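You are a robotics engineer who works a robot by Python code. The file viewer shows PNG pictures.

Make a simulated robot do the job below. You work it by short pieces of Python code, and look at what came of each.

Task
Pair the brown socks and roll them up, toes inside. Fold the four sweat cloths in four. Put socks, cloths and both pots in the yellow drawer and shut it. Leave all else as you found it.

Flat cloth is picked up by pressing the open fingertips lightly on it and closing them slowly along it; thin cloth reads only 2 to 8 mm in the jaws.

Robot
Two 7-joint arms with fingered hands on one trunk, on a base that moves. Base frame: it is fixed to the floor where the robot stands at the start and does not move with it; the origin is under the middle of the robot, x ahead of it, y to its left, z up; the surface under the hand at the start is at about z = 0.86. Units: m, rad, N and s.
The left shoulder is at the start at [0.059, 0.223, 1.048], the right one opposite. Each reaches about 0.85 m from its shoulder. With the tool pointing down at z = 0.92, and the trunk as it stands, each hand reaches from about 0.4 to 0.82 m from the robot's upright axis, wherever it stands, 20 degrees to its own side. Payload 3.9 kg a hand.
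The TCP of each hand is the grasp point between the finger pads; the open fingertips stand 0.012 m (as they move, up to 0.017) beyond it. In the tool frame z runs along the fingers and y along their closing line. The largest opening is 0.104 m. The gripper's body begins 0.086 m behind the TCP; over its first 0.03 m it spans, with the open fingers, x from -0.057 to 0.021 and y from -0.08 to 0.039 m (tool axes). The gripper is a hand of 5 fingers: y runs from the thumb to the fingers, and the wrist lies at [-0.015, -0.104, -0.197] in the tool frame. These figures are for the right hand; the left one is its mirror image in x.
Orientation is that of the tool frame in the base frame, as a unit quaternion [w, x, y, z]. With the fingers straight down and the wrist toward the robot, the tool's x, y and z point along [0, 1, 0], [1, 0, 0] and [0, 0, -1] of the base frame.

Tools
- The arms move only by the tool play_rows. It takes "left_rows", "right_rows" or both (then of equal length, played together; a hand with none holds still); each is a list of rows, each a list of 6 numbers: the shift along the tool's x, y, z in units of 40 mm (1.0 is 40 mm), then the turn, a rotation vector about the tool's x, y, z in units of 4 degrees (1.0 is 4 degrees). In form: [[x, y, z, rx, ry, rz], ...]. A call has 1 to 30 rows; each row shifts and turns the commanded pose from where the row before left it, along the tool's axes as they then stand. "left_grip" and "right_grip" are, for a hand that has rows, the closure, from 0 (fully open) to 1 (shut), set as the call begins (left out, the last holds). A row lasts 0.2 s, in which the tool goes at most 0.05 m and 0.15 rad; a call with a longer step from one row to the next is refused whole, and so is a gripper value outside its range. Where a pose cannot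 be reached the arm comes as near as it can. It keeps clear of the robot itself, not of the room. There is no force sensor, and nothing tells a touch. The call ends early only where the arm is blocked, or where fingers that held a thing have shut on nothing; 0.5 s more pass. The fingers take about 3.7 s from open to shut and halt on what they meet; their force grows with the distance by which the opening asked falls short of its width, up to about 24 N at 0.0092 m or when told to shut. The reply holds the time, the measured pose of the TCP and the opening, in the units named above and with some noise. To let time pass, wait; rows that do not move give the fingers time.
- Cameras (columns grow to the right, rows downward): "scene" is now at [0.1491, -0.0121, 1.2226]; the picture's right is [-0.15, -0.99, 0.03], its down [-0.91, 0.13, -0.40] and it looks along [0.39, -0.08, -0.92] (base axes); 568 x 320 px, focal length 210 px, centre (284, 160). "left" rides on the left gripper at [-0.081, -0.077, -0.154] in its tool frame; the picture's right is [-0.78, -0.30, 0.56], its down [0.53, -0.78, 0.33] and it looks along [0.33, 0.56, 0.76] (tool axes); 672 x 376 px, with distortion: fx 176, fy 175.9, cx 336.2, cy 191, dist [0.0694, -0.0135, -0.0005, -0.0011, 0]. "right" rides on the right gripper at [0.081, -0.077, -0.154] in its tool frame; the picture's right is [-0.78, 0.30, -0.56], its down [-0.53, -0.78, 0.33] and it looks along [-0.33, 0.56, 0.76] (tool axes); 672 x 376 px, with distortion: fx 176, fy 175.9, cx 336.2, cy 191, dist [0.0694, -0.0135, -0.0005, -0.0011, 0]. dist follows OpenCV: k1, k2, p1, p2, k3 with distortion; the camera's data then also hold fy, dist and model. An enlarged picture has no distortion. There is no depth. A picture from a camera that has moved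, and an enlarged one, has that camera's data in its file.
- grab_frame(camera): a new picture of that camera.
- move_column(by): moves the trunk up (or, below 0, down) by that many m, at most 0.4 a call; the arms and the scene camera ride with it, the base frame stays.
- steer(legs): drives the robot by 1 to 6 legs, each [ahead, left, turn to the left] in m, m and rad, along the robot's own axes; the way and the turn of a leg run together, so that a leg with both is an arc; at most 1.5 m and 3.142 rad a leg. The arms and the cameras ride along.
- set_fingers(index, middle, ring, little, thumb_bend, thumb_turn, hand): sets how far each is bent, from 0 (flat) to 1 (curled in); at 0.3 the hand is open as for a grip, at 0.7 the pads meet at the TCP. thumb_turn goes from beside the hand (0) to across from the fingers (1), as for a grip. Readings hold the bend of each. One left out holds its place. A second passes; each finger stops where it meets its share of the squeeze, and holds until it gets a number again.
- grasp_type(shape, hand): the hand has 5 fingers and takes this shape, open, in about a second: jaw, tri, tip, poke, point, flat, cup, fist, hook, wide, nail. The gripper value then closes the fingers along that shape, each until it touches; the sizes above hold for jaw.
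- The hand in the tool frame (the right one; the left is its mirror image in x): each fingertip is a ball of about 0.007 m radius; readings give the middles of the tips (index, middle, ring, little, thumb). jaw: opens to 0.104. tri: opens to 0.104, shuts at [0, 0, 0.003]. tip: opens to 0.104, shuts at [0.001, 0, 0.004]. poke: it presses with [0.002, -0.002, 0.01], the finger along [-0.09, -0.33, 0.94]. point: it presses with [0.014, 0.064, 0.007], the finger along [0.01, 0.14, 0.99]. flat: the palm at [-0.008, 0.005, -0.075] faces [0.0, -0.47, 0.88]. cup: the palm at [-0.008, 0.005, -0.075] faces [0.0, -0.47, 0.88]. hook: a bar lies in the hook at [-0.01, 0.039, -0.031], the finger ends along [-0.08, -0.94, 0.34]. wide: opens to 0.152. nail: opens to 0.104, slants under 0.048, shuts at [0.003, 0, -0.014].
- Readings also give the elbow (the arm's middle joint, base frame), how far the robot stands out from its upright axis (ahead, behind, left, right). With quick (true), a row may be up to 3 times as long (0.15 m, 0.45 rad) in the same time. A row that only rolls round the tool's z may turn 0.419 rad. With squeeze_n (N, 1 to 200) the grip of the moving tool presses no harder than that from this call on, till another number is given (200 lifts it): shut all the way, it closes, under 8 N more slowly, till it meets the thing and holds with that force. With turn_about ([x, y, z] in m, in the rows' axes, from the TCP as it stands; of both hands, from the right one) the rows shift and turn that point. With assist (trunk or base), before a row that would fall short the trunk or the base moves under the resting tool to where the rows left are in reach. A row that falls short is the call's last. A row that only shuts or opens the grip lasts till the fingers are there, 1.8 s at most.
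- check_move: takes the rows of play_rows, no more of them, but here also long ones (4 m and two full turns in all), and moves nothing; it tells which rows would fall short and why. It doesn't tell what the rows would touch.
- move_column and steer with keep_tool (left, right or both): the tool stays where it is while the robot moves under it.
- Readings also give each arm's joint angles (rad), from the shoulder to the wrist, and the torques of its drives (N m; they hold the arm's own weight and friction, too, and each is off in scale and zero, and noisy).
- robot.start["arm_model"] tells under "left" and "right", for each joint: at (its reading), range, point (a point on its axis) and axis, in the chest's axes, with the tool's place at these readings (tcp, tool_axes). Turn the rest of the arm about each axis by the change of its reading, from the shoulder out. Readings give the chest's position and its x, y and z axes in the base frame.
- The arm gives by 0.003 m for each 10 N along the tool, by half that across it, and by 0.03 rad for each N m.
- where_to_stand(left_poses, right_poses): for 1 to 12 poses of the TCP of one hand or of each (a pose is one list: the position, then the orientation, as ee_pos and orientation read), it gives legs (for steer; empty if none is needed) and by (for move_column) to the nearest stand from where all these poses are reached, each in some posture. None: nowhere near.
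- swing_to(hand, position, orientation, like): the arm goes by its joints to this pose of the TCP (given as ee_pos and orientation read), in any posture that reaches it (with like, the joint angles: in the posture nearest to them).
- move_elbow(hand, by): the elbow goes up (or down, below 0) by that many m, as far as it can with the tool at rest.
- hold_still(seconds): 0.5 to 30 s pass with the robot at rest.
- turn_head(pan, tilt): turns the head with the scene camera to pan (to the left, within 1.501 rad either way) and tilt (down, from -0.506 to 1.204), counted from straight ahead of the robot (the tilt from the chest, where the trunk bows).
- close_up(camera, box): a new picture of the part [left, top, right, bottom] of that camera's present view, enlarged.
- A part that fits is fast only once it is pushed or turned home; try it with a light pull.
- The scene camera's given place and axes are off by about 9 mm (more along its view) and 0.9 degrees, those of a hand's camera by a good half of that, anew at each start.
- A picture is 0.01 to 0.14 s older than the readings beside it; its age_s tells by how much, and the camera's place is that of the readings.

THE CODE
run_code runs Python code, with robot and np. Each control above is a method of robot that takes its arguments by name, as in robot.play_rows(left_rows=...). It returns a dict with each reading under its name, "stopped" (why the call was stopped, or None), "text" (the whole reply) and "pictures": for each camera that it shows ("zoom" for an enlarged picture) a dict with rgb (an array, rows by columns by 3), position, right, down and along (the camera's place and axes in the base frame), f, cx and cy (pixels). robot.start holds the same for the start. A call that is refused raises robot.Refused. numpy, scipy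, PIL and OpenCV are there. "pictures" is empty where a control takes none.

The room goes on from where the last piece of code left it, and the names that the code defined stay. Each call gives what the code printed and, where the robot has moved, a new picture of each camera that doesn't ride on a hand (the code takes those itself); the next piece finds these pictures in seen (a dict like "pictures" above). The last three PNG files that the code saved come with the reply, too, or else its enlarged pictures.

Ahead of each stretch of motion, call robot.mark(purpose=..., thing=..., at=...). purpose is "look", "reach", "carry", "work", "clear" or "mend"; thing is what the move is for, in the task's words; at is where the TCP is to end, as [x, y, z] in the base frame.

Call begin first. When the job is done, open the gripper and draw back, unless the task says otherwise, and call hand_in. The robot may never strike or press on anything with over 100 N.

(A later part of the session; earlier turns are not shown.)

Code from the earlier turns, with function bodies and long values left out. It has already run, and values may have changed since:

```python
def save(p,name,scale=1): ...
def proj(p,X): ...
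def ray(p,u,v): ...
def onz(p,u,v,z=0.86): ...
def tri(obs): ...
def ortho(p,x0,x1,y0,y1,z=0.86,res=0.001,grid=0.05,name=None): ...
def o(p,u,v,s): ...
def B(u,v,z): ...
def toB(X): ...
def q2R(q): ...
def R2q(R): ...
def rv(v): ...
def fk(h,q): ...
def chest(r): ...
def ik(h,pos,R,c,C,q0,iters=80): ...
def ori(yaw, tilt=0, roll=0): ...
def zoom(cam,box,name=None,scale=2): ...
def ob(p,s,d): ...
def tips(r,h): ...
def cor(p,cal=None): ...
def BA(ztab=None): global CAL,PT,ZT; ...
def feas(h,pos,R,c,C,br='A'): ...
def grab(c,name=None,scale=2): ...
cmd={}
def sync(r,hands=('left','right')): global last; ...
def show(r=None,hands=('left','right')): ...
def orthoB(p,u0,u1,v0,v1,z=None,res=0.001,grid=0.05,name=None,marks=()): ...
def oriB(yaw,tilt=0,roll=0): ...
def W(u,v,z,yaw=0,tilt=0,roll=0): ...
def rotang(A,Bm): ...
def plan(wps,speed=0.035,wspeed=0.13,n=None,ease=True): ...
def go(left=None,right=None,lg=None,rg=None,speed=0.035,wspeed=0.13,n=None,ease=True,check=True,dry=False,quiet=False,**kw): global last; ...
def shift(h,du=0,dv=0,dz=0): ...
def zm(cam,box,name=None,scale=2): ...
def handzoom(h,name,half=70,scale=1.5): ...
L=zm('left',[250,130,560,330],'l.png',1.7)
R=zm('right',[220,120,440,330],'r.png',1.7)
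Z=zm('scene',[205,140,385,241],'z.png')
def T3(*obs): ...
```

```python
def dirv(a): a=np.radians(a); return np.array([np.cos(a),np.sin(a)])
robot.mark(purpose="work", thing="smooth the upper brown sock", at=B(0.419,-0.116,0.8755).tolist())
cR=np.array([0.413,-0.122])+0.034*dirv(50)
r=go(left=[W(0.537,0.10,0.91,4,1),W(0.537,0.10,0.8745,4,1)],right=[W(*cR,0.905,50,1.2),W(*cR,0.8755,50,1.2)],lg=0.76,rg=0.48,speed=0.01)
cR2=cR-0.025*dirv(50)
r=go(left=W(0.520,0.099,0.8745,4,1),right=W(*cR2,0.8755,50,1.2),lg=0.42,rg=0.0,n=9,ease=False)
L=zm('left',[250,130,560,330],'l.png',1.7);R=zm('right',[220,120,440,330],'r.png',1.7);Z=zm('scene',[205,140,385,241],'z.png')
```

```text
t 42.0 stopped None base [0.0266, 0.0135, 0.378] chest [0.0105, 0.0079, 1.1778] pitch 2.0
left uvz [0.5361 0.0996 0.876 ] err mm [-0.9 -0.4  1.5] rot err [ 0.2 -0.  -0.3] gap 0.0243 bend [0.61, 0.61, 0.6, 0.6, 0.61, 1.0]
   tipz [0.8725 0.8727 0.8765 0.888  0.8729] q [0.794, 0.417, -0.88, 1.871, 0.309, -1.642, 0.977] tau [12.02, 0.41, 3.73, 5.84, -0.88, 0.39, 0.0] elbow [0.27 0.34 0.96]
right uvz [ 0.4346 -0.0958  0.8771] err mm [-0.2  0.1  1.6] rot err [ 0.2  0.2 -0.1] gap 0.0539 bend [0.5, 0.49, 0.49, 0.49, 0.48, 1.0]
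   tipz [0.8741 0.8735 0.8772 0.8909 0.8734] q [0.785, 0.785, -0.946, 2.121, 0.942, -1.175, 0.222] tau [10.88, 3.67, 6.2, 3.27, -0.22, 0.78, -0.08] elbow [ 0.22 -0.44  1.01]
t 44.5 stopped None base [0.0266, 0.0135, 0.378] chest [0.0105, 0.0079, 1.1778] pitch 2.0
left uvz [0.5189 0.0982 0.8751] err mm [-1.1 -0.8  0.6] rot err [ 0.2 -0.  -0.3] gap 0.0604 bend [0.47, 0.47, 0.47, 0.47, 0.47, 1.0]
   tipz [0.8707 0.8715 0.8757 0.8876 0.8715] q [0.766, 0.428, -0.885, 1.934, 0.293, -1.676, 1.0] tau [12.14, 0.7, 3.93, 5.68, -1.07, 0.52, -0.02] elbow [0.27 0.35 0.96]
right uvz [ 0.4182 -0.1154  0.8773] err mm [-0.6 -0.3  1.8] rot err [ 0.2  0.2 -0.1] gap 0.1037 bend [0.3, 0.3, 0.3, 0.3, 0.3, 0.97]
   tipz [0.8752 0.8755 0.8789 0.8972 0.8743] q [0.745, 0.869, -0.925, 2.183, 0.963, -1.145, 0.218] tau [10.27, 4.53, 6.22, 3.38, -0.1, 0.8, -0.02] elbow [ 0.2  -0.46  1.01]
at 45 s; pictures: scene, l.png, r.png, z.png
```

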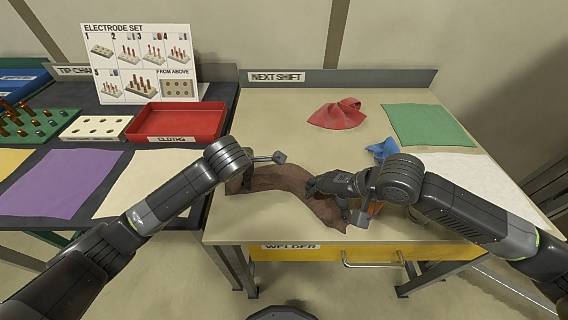

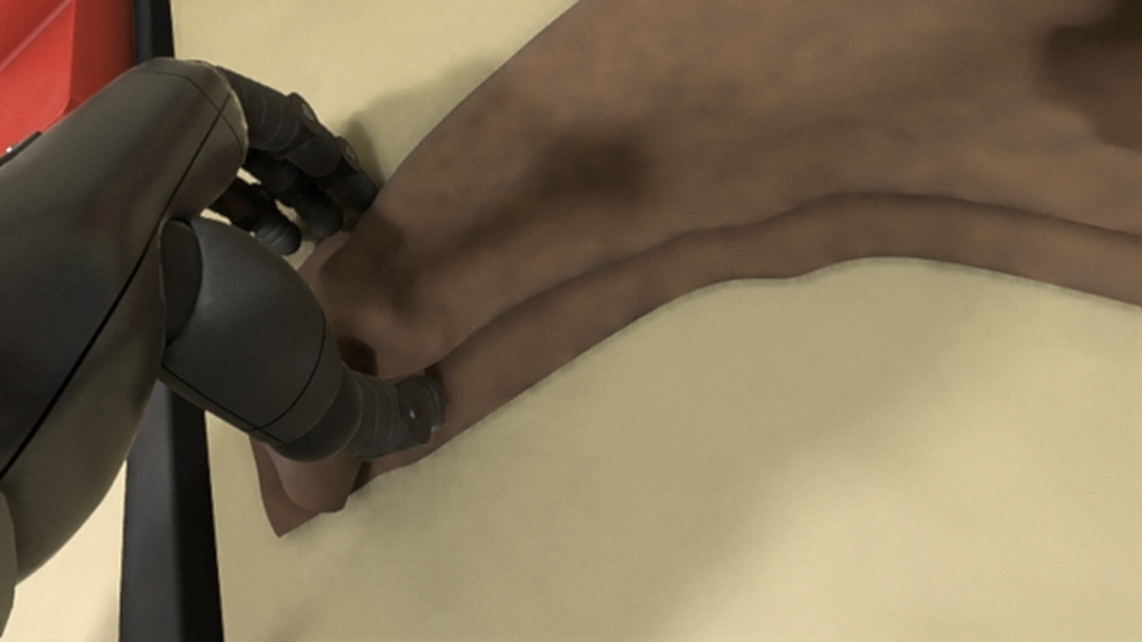

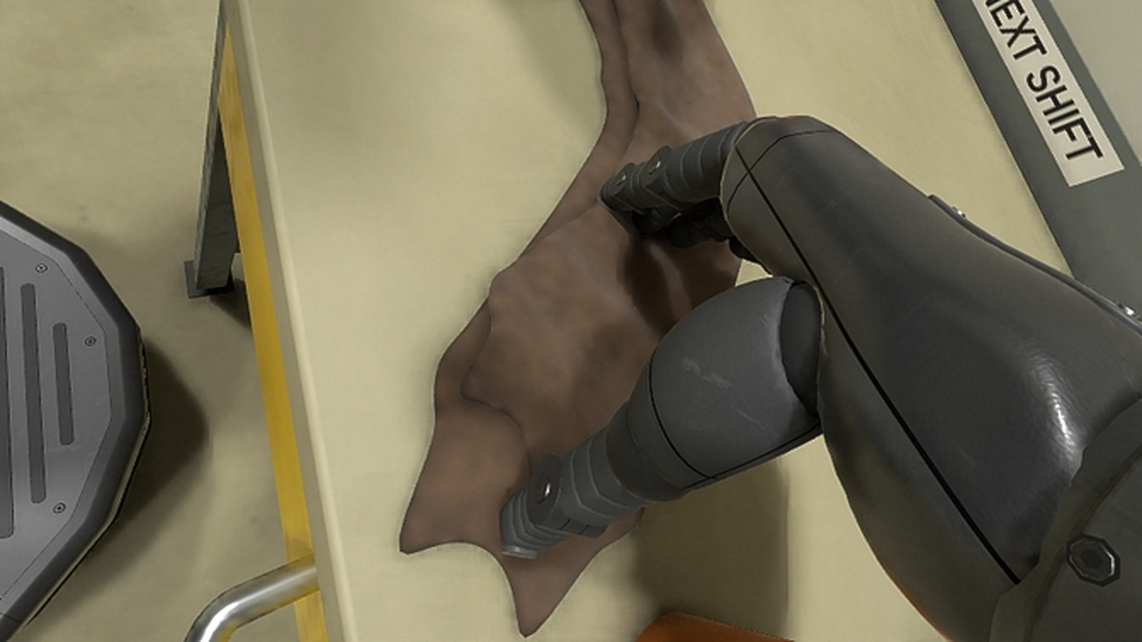

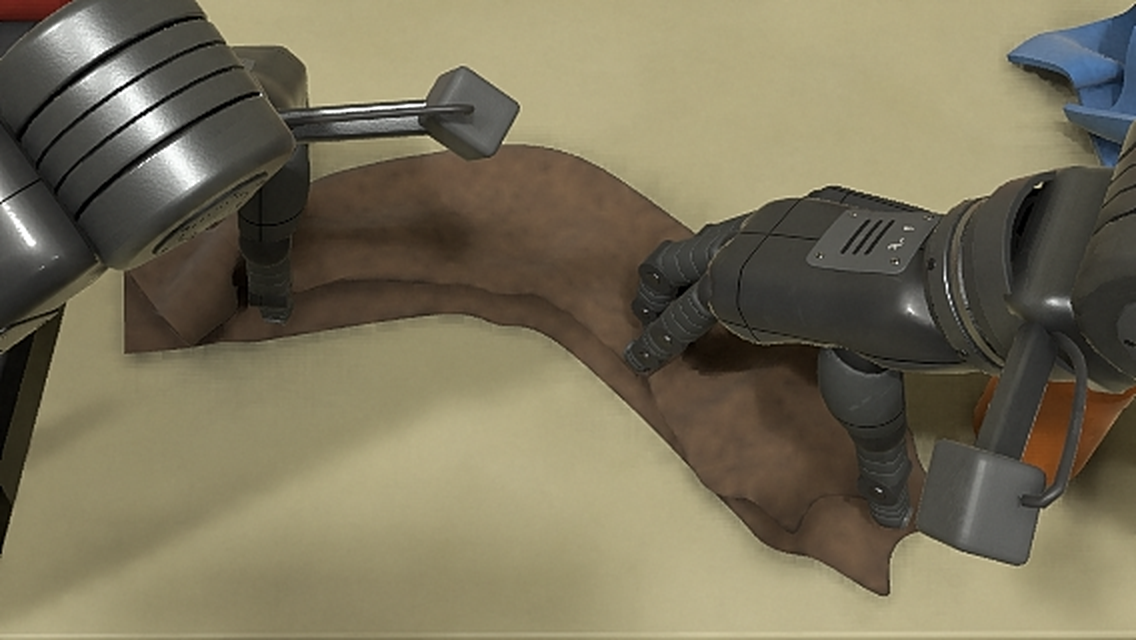

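```python
r=go(left=[W(0.520,0.10,0.89,4,1),W(0.515,0.115,0.925,4,1)],speed=0.02,lg=0.6)
L=zm('left',[270,150,480,310],'l.png',1.7);R=zm('right',[260,20,380,120],'r.png',1.5);Z=zm('scene',[205,150,305,206],'z.png')
```

```text
t 46.3 stopped None base [0.0266, 0.0135, 0.378] chest [0.0105, 0.008, 1.1778] pitch 2.0
left uvz [0.5143 0.1147 0.9257] err mm [-0.7 -0.3  0.7] rot err [ 0.2  0.1 -0.3] gap 0.0413 bend [0.54, 0.54, 0.54, 0.54, 0.54, 1.0]
   tipz [0.9222 0.9223 0.9264 0.9383 0.9224] q [0.831, 0.45, -0.808, 2.012, 0.38, -1.794, 0.965] tau [12.58, 1.38, 4.02, 5.09, -0.97, 0.45, 0.0] elbow [0.28 0.35 0.98]
at 47 s; pictures: scene, l.png, r.png, z.png
```

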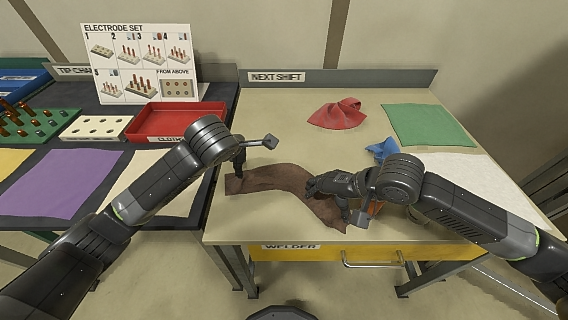

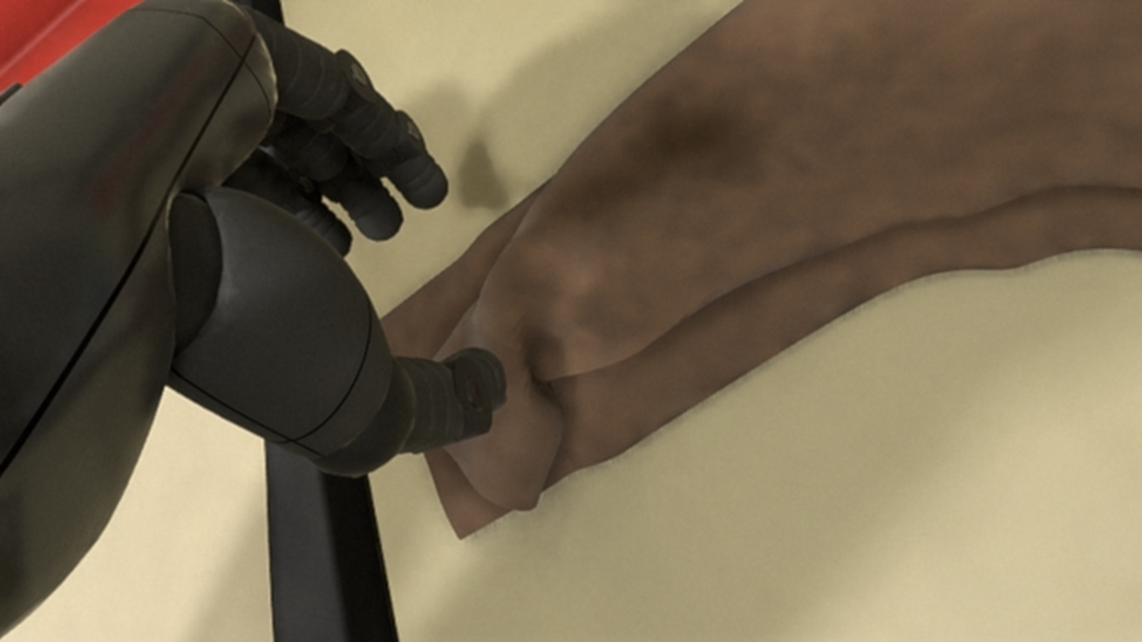

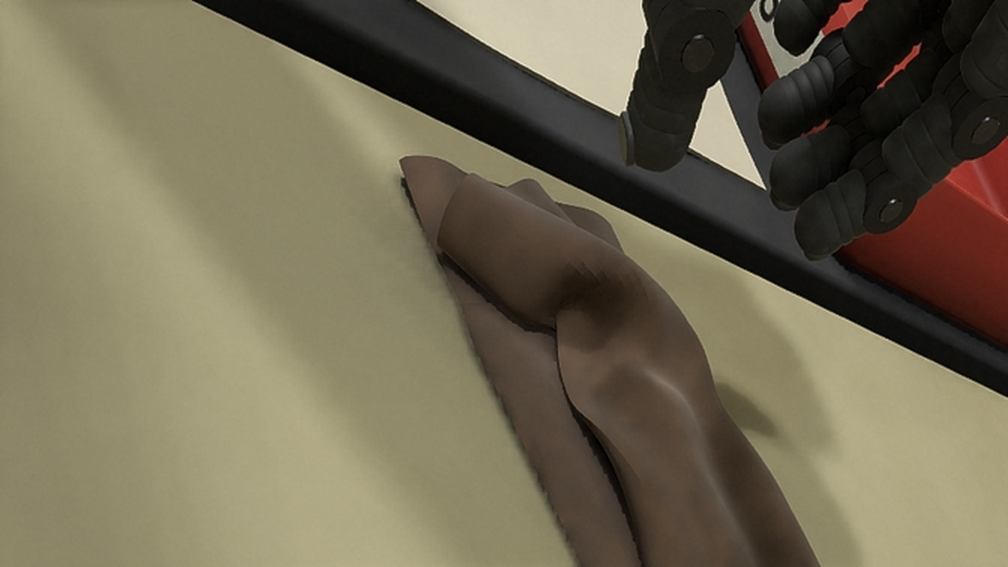

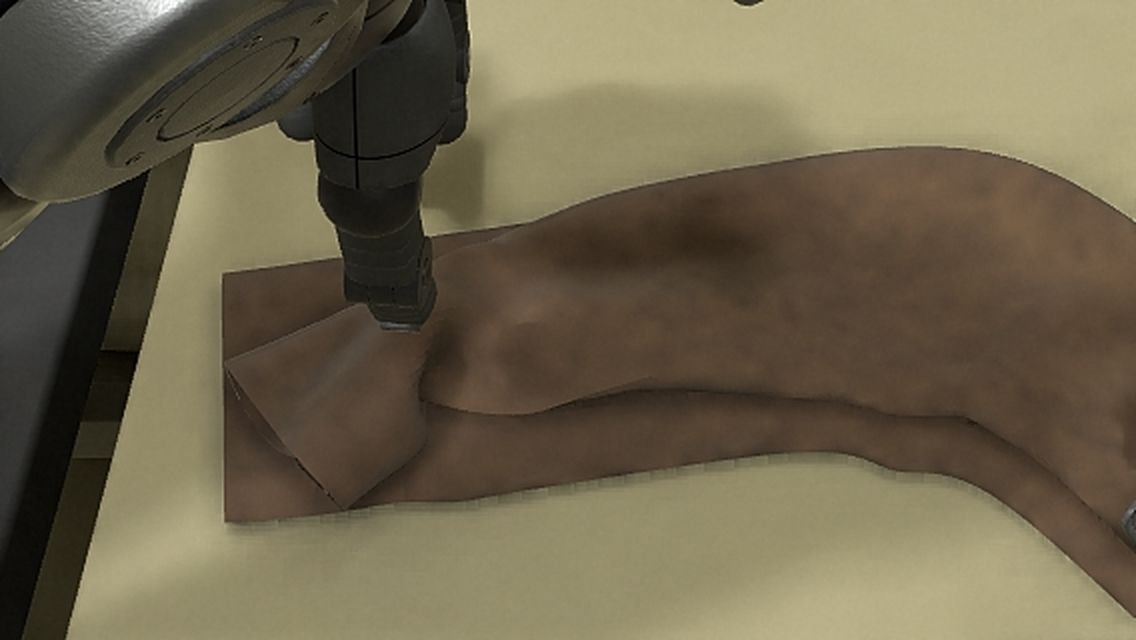

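```python
def lat(a): return dirv(a+90)
toe=np.array([0.360,-0.168]); hd=42
cR=toe+0.041*dirv(hd)+0.003*lat(hd)
robot.mark(purpose="reach", thing="toes of the brown socks", at=B(*cR,0.872).tolist())
r=go(left=W(0.51,0.125,0.935,0,1),right=shift('right',dz=0.014),n=2,quiet=True)
r=go(left=[W(0.46,0.18,0.96,-30,5),W(0.44,0.2,0.97,-50,10)],right=[W(*(cR+0.008*dirv(hd)),0.895,45,4),W(*cR,0.886,hd,6)],rg=0.69,n=12)
r=go(right=W(*cR,0.8725,hd,6),n=3)
R=zm('right',[220,120,440,330],'r0.png',1.5)
r=go(right=cmd['right'],rg=1.0,n=6,check=False)
L=zm('left',[380,100,672,376],'l.png',1.7);R=zm('right',[240,140,400,290],'r.png',1.5);Z=zm('scene',[265,160,385,241])
```

```text
t 50.8 stopped None base [0.0266, 0.0135, 0.378] chest [0.0091, 0.0083, 1.1777] pitch 2.0
left uvz [0.4382 0.201  0.9708] err mm [-1.8  1.   0.8] rot err [-0.2  0.2  0.1] gap 0.0415 bend [0.54, 0.54, 0.54, 0.54, 0.54, 1.0]
   tipz [0.9719 0.9721 0.9761 0.9882 0.9627] q [0.56, 1.07, -0.424, 2.201, 1.34, -1.117, -0.059] tau [8.5, 7.94, 4.18, 3.0, -0.04, 1.04, 0.0] elbow [0.15 0.51 1.04]
right uvz [ 0.3878 -0.138   0.8887] err mm [-0.6  0.4  2.7] rot err [ 0.1 -0.3 -0.2] gap 0.0333 bend [0.58, 0.58, 0.58, 0.57, 0.57, 1.0]
   tipz [0.8875 0.8872 0.891  0.9037 0.8835] q [0.595, 1.026, -0.848, 2.37, 0.806, -1.058, 0.426] tau [9.09, 5.74, 5.99, 3.22, -0.28, 0.7, -0.02] elbow [ 0.16 -0.49  1.03]
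t 51.8 stopped None base [0.0266, 0.0135, 0.378] chest [0.0091, 0.0083, 1.1778] pitch 2.0
right uvz [ 0.3878 -0.1374  0.8752] err mm [-0.6  0.9  2.7] rot err [-0.  -0.1 -0.2] gap 0.0333 bend [0.58, 0.58, 0.58, 0.57, 0.57, 1.0]
   tipz [0.874  0.8737 0.8774 0.8902 0.8699] q [0.564, 1.019, -0.862, 2.353, 0.77, -1.028, 0.419] tau [8.14, 5.29, 4.88, 3.15, -0.2, 0.52, -0.03] elbow [ 0.15 -0.49  1.02]
t 54.7 stopped None base [0.0266, 0.0134, 0.378] chest [0.009, 0.0082, 1.1777] pitch 2.0
right uvz [ 0.3876 -0.1377  0.8754] err mm [-0.8  0.7  2.9] rot err [ 0.1 -0.3 -0.2] gap 0.0 bend [0.7, 0.72, 0.72, 0.72, 0.7, 1.0]
   tipz [0.8718 0.8714 0.8762 0.8874 0.8706] q [0.565, 1.019, -0.862, 2.353, 0.77, -1.03, 0.419] tau [7.76, 5.94, 5.14, 3.0, -0.16, 0.53, -0.02] elbow [ 0.15 -0.49  1.02]
at 55 s; pictures: scene, r0.png, l.png, r.png
```

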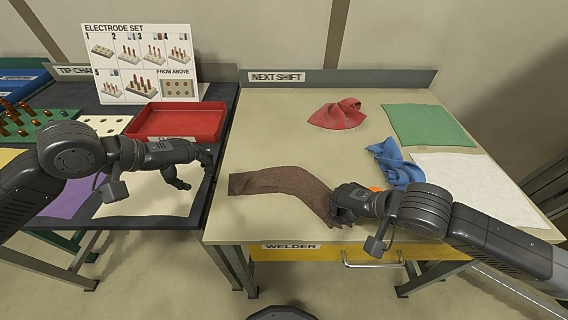

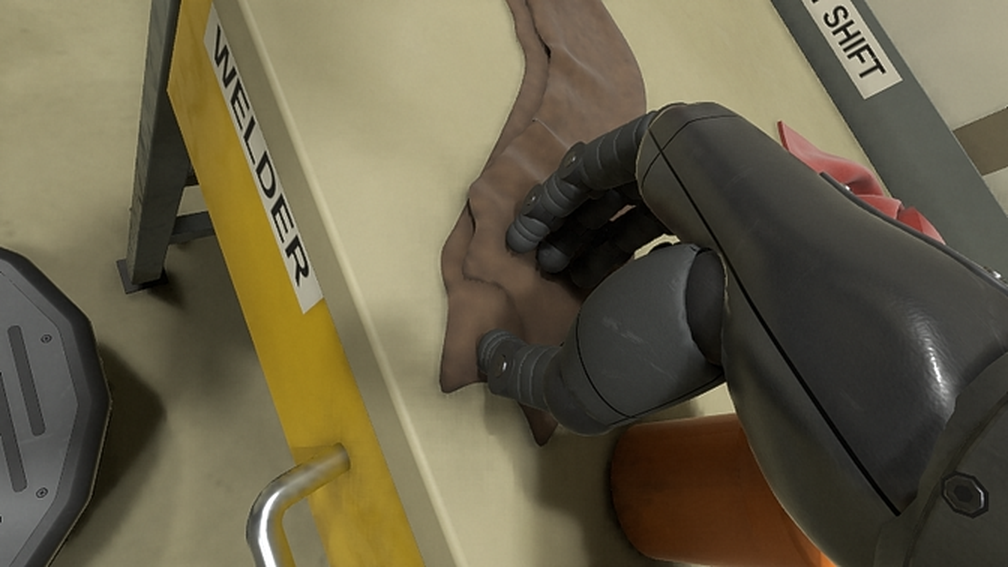

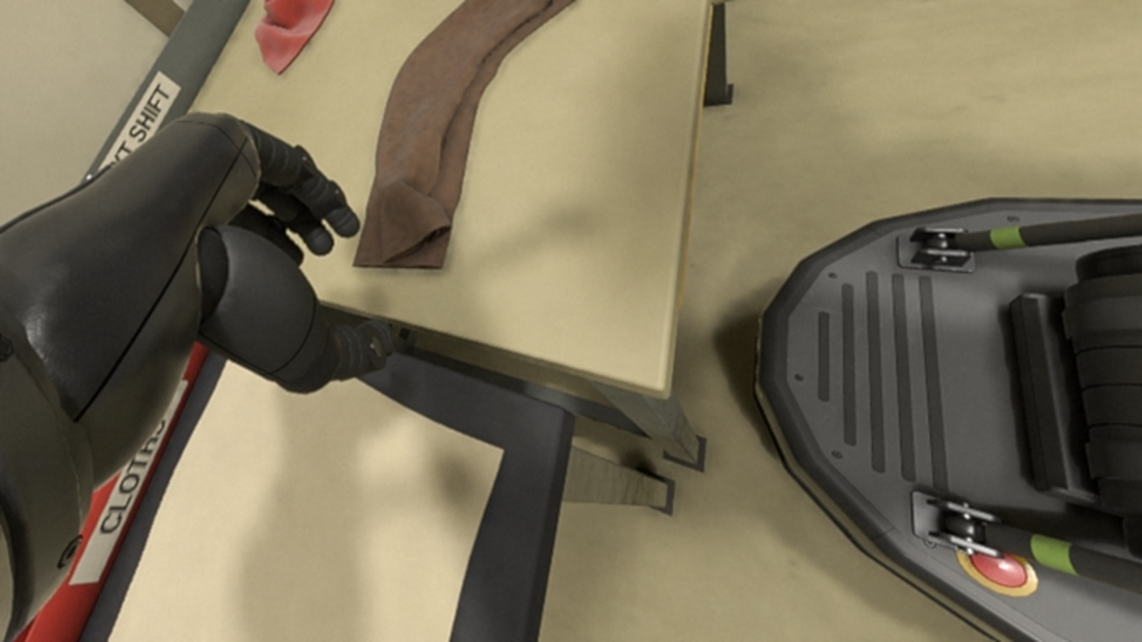

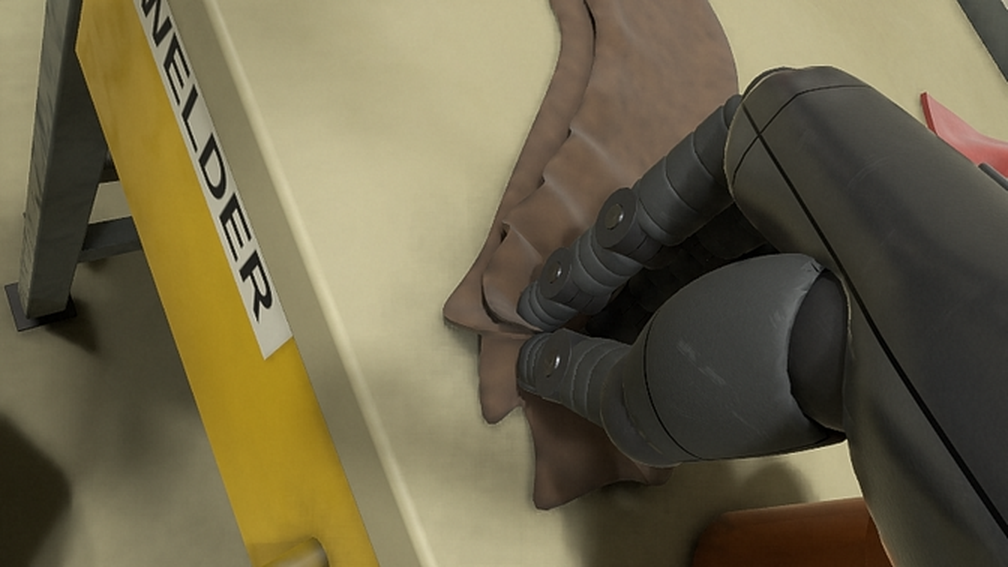

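```python
robot.mark(purpose="work", thing="roll up the brown socks", at=B(*(cR+0.075*dirv(hd)),0.884).tolist())
def F(c0,s,z,hd,t,l=0): return W(*(np.array(c0)+s*dirv(hd)+l*lat(hd)),z,hd,t)
r=go(right=[F(cR,0.008,0.893,hd,-5),F(cR,0.035,0.906,hd,-28),F(cR,0.062,0.90,hd,-48),F(cR,0.075,0.885,hd,-55)],speed=0.012,wspeed=0.1)
def views(lbox=[420,0,672,140],rbox=[230,140,390,290],sbox=[255,150,385,241]):
    global L,R,Z
    L=zm('left',lbox,'l.png',1.5);R=zm('right',rbox,'r.png',1.5);Z=zm('scene',sbox,'z.png',1.7)
views()
```

```text
t 58.6 stopped None base [0.0266, 0.0135, 0.378] chest [0.01, 0.01, 1.1779] pitch 2.0
right uvz [ 0.4438 -0.0882  0.8867] err mm [-0.4 -0.1  1.7] rot err [0.  0.2 0.1] gap 0.0 bend [0.7, 0.72, 0.72, 0.72, 0.7, 1.0]
   tipz [0.8824 0.8874 0.8868 0.8919 0.8921] q [1.395, 0.262, -1.531, 1.328, 1.478, -1.801, 0.34] tau [17.47, 0.05, 6.71, 1.51, 0.05, -0.3, -0.09] elbow [ 0.36 -0.29  1.11]
at 59 s; pictures: scene, l.png, r.png, z.png
```

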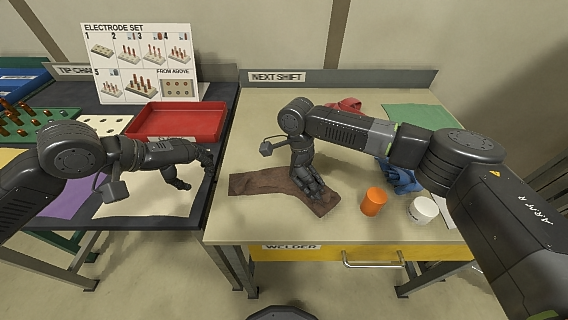

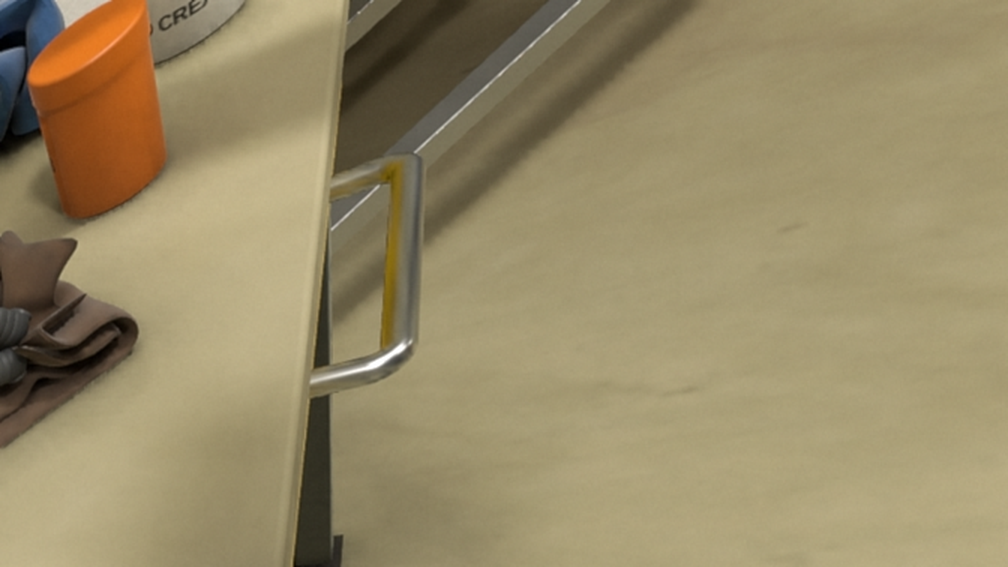

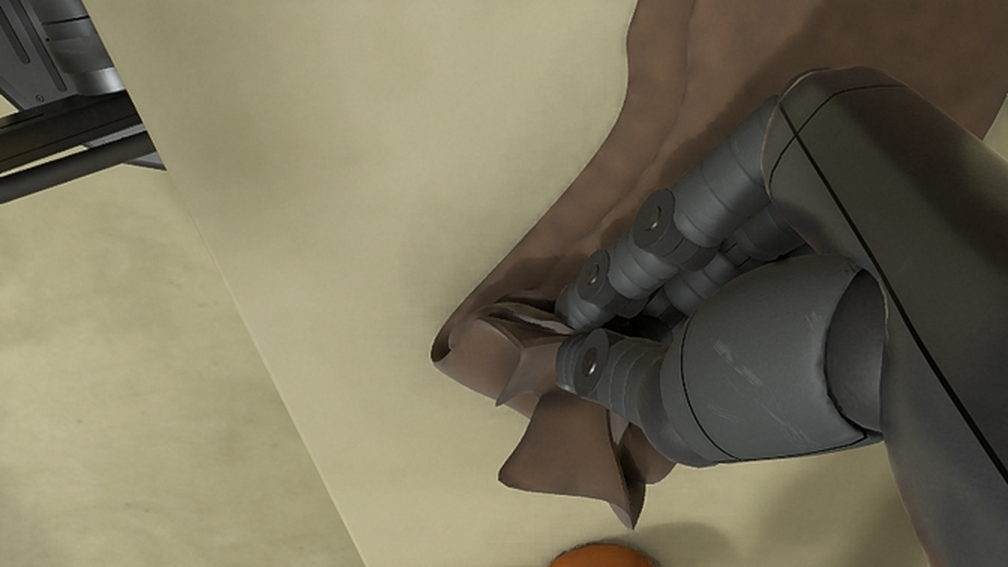

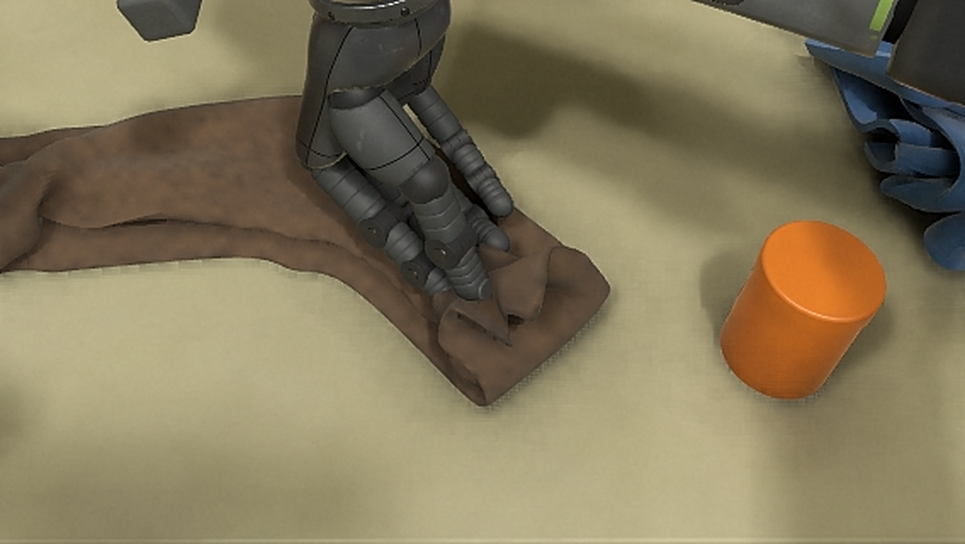

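```python
r=go(right=[F(cR,0.078,0.893,hd,-52),F(cR,0.088,0.905,hd,-40)],rg=0.6,n=7,quiet=True)
r=go(right=[F(cR,0.075,0.93,hd,-10),F(cR,0.05,0.935,hd-4,15)],rg=0.42,speed=0.02)
views(lbox=[340,0,480,90],rbox=[220,130,400,300],sbox=[270,165,370,230])
```

```text
t 62.9 stopped None base [0.0266, 0.0135, 0.378] chest [0.0093, 0.0086, 1.1788] pitch 1.9
right uvz [ 0.427  -0.1083  0.9371] err mm [-0.8 -0.7  2.1] rot err [ 0.  -0.1  0.1] gap 0.06 bend [0.47, 0.47, 0.47, 0.47, 0.47, 1.0]
   tipz [0.9423 0.943  0.9464 0.9594 0.9243] q [1.051, 1.051, -1.262, 2.365, 0.66, -0.909, 0.787] tau [10.65, 2.99, 6.29, 2.04, -0.42, 0.57, -0.08] elbow [ 0.2  -0.49  1.09]
at 63 s; pictures: scene, l.png, r.png, z.png
```

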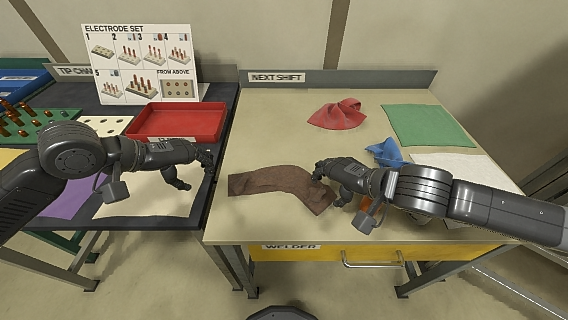

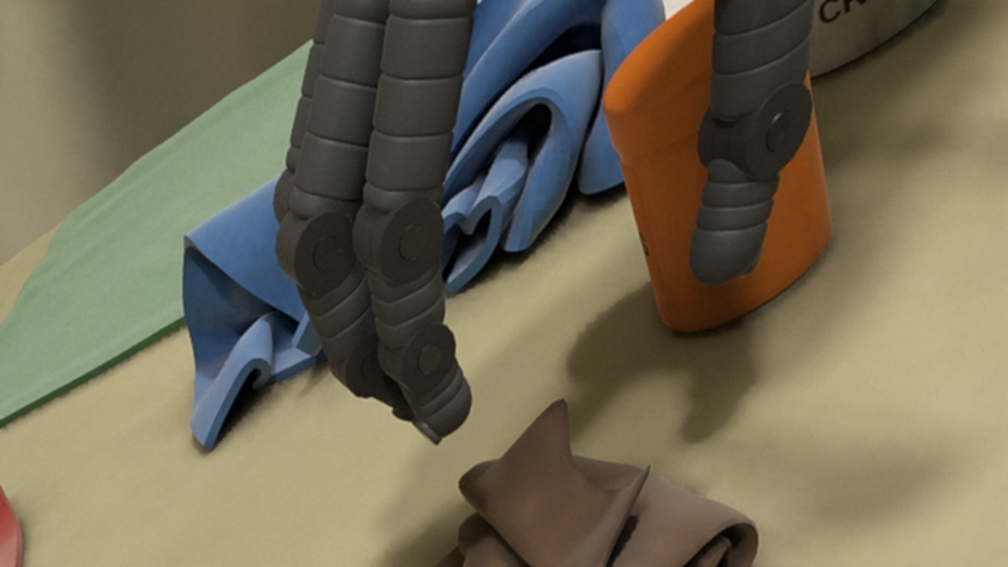

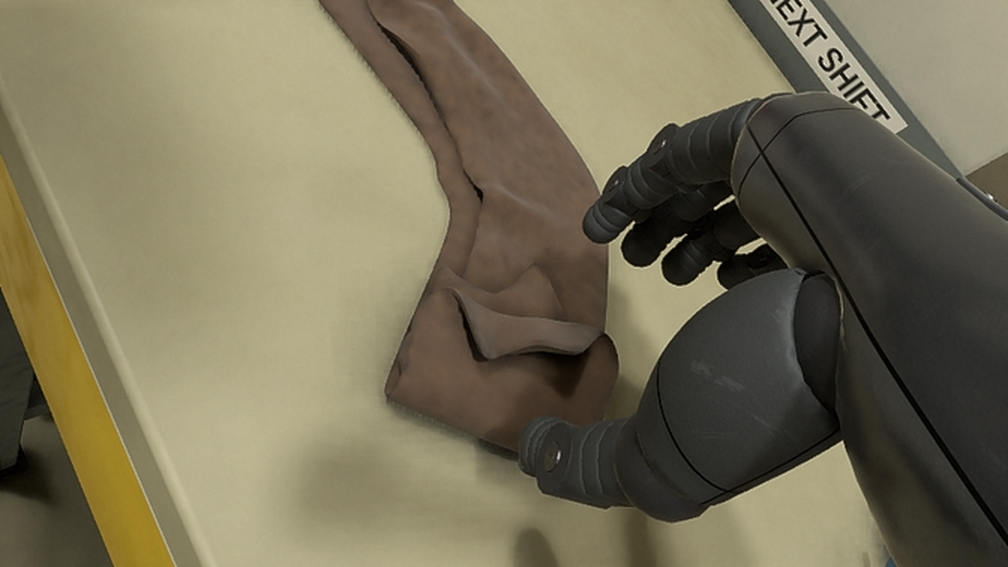

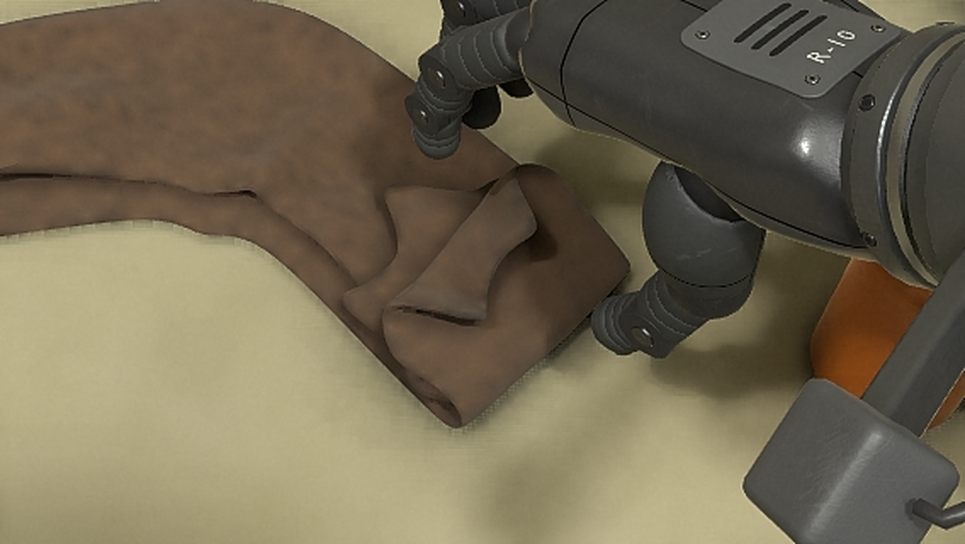

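```python
a=orthoB(Z,0.34,0.56,-0.2,0.02,z=0.868,res=0.0003,grid=0.02,name='a.png')
print('fold near',T3((Z,1.7,458,427),(R,1.5,387,399)),'stub tip b',T3((Z,1.7,485,319),(R,1.5,487,359)),'stub a',T3((Z,1.7,535,228),(R,1.5,580,352)),'upper toe',T3((Z,1.7,386,189),(R,1.5,535,263)),T3((Z,1.7,344,298),(R,1.5,442,268)),'shoulder',T3((Z,1.7,386,305),(R,1.5,452,290)))
print('otop',toB(PT['otop']))
```

```text
fold near (array([ 0.4   , -0.091 ,  0.8608]), [0.0002, 0.0002]) stub tip b (array([ 0.4208, -0.0981,  0.8926]), [0.0006, 0.0006]) stub a (array([ 0.4396, -0.1131,  0.9146]), [0.0006, 0.0006]) upper toe (array([ 0.4733, -0.072 ,  0.8863]), [0.0003, 0.0003]) (array([ 0.4385, -0.0565,  0.8745]), [0.0003, 0.0003]) shoulder (array([ 0.4304, -0.0686,  0.8836]), [0.0003, 0.0003])
otop [ 0.41913816 -0.23142306  0.93074642]
at 63 s; pictures: a.png
```

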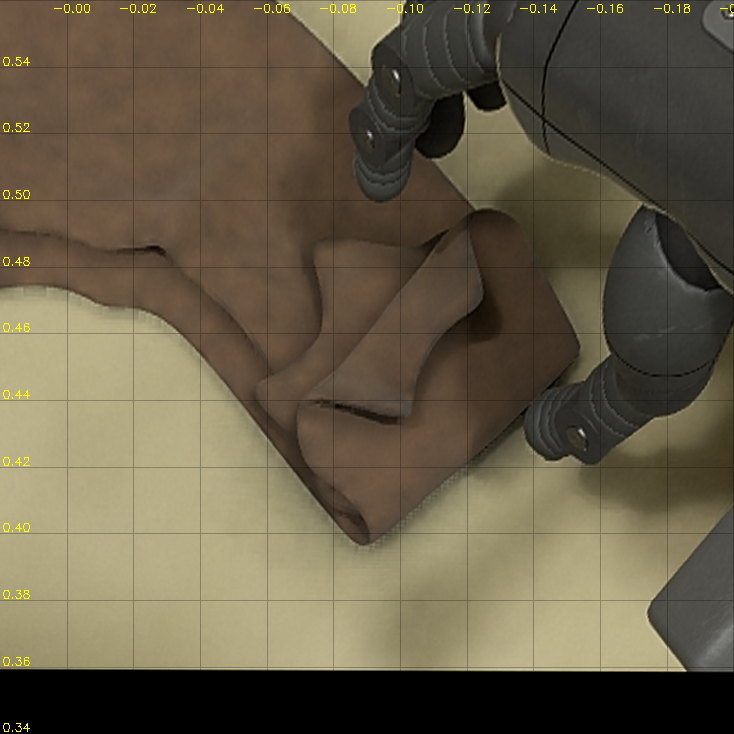

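```python
c0=np.array([0.425,-0.121]); hd=39
robot.mark(purpose="work", thing="roll up the brown socks", at=B(*(c0+0.008*dirv(hd)),0.874).tolist())
r=go(right=[F(c0,-0.005,0.915,hd,25,0.005),F(c0,-0.012,0.889,hd,32,0.005),F(c0,0.005,0.880,hd,33,0.005)],rg=0.76,speed=0.012)
R=zm('right',[230,140,390,290],'r0.png',1.5)
r=go(right=F(c0,0.009,0.8735,hd,33,0.005),rg=1.0,n=5,ease=False)
views(lbox=[340,0,480,90],rbox=[230,140,390,290],sbox=[270,165,370,230])
```

```text
t 65.0 stopped None base [0.0266, 0.0135, 0.378] chest [0.0088, 0.0081, 1.1788] pitch 1.9
right uvz [ 0.4245 -0.1151  0.8824] err mm [-1.3 -1.1  2.4] rot err [ 0.   0.1 -0. ] gap 0.0235 bend [0.61, 0.6, 0.6, 0.6, 0.61, 1.0]
   tipz [0.8896 0.8889 0.8923 0.9046 0.8698] q [0.522, 1.121, -1.101, 2.281, -0.113, -0.45, 1.114] tau [6.7, 6.08, 5.57, 4.12, -0.4, 0.29, -0.02] elbow [ 0.13 -0.51  1.04]
t 66.7 stopped None base [0.0266, 0.0134, 0.378] chest [0.0091, 0.0082, 1.1784] pitch 1.9
right uvz [ 0.4281 -0.1128  0.8758] err mm [-0.7 -1.4  2.3] rot err [ 0.   0.1 -0. ] gap 0.0 bend [0.69, 0.72, 0.72, 0.72, 0.71, 1.0]
   tipz [0.875  0.8728 0.8754 0.8863 0.8736] q [0.541, 1.105, -1.129, 2.258, -0.145, -0.447, 1.138] tau [6.69, 5.96, 5.21, 3.46, -0.37, 0.42, -0.03] elbow [ 0.13 -0.5   1.04]
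at 67 s; pictures: scene, l.png, r.png, z.png
```

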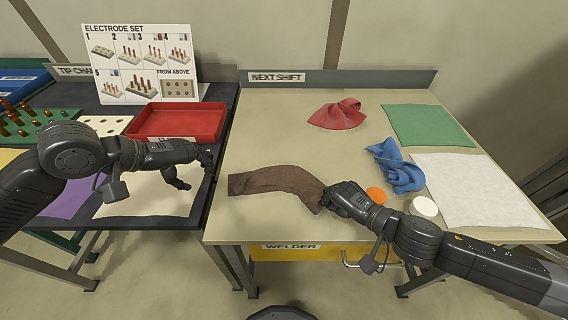

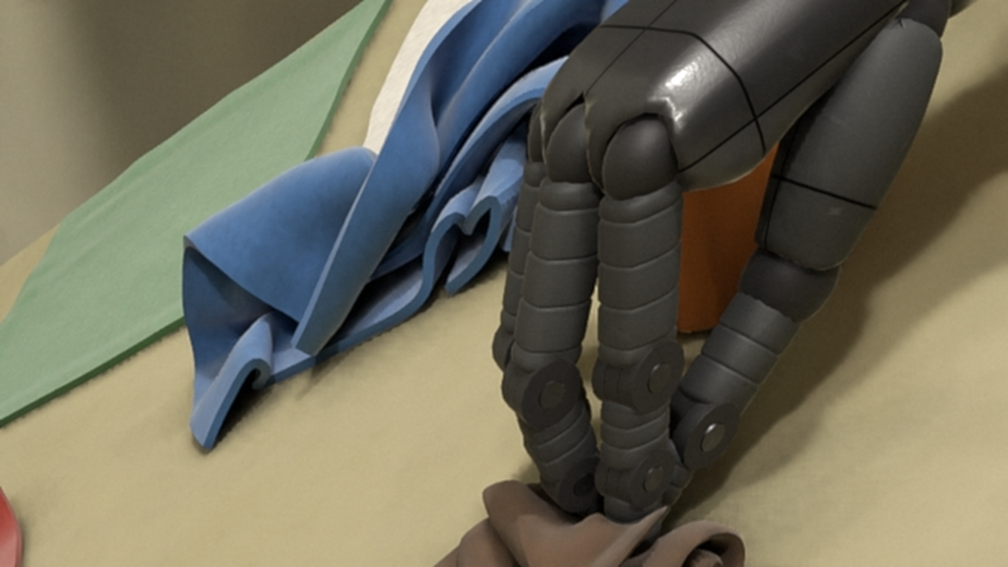

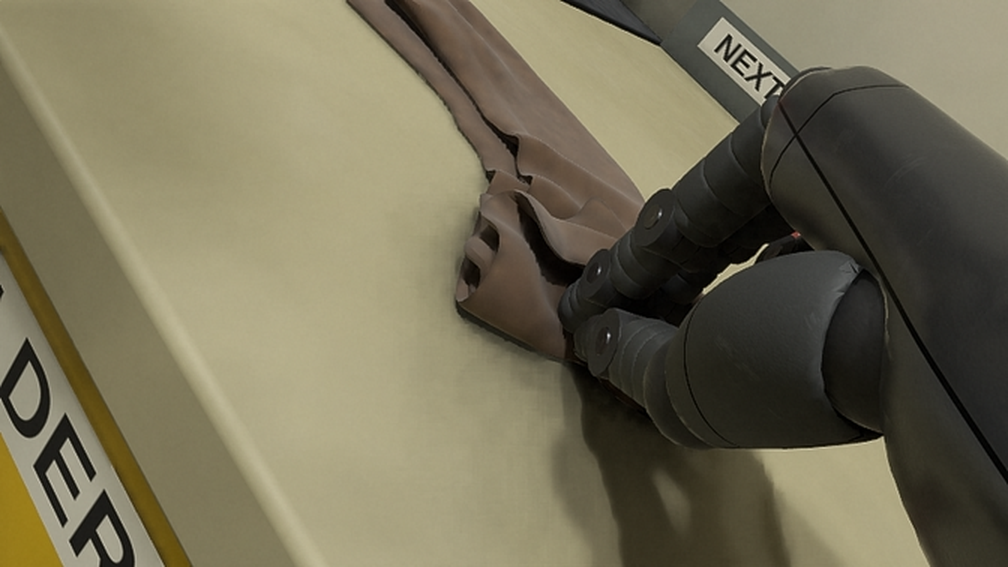

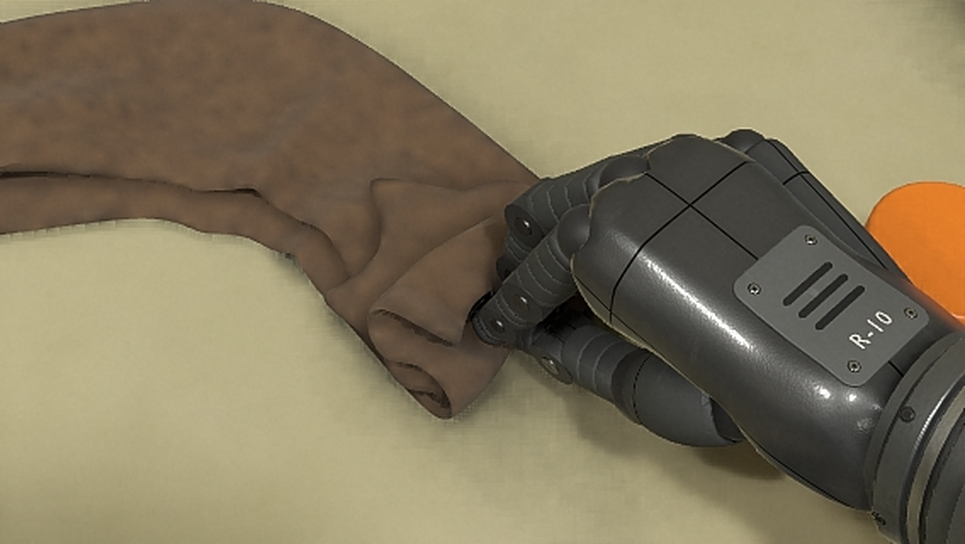

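```python
r=go(right=[F(c0,0.014,0.893,hd,20,0.005),F(c0,0.035,0.915,hd+1,-5,0.005)],speed=0.012,wspeed=0.1)
views(lbox=[300,10,440,100],rbox=[230,140,390,290],sbox=[270,160,370,225])
```

```text
t 69.2 stopped None base [0.0266, 0.0135, 0.378] chest [0.0097, 0.009, 1.1784] pitch 2.0
right uvz [ 0.4479 -0.0959  0.9166] err mm [-0.7 -1.3  1.6] rot err [ 0.3 -0.  -0. ] gap 0.0 bend [0.68, 0.72, 0.72, 0.72, 0.71, 1.0]
   tipz [0.9113 0.9139 0.9164 0.9284 0.9154] q [1.299, 0.81, -1.393, 2.098, 1.056, -1.169, 0.613] tau [13.45, 1.46, 7.04, 1.65, -0.43, 0.58, -0.04] elbow [ 0.28 -0.44  1.11]
at 70 s; pictures: scene, l.png, r.png, z.png
```

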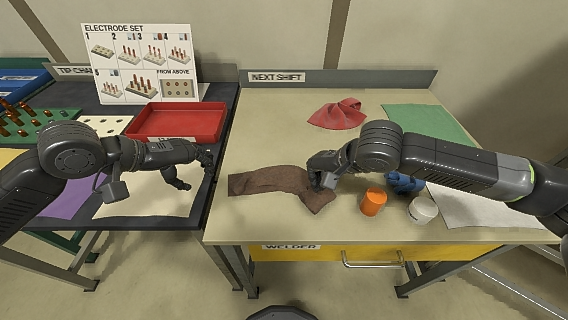

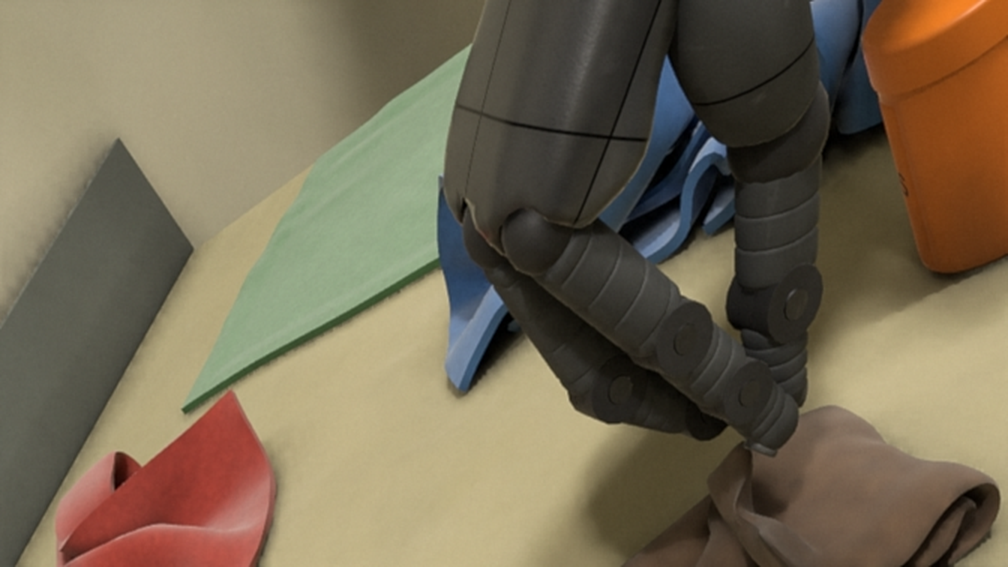

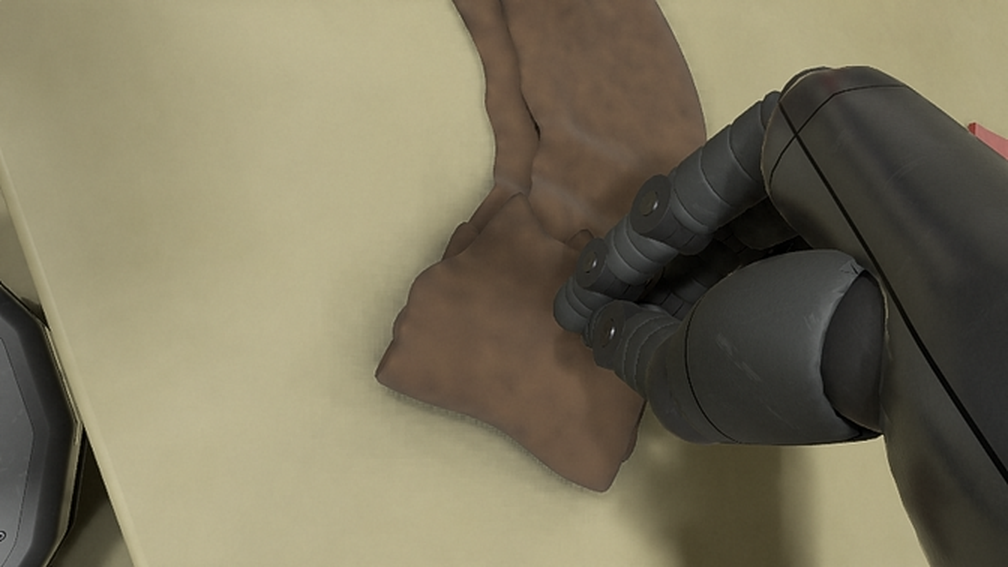

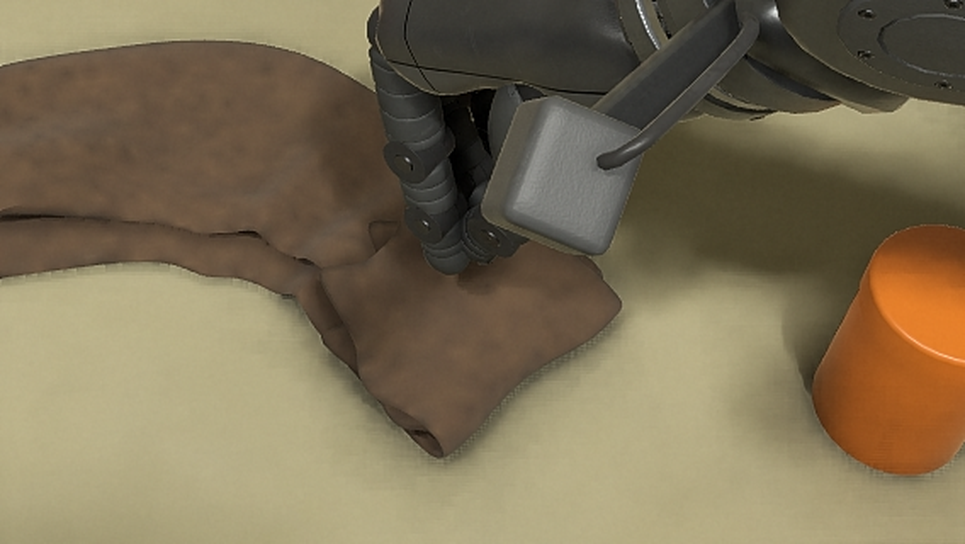

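```python
a=orthoB(Z,0.34,0.56,-0.2,0.02,z=0.868,res=0.0003,grid=0.02,name='a.png')
print('fold near',T3((Z,1.7,441,456),(R,1.5,376,377)),'fold far',T3((Z,1.7,621,303),(R,1.5,604,490)),'toe b',T3((Z,1.7,320,270),(R,1.5,519,194)))
```

```text
fold near (array([ 0.401 , -0.0849,  0.8675]), [0.0002, 0.0002]) fold far (array([ 0.4545, -0.1498,  0.871 ]), [0.0003, 0.0003]) toe b (array([ 0.4583, -0.0491,  0.8853]), [0.0002, 0.0002])
at 70 s; pictures: a.png
```

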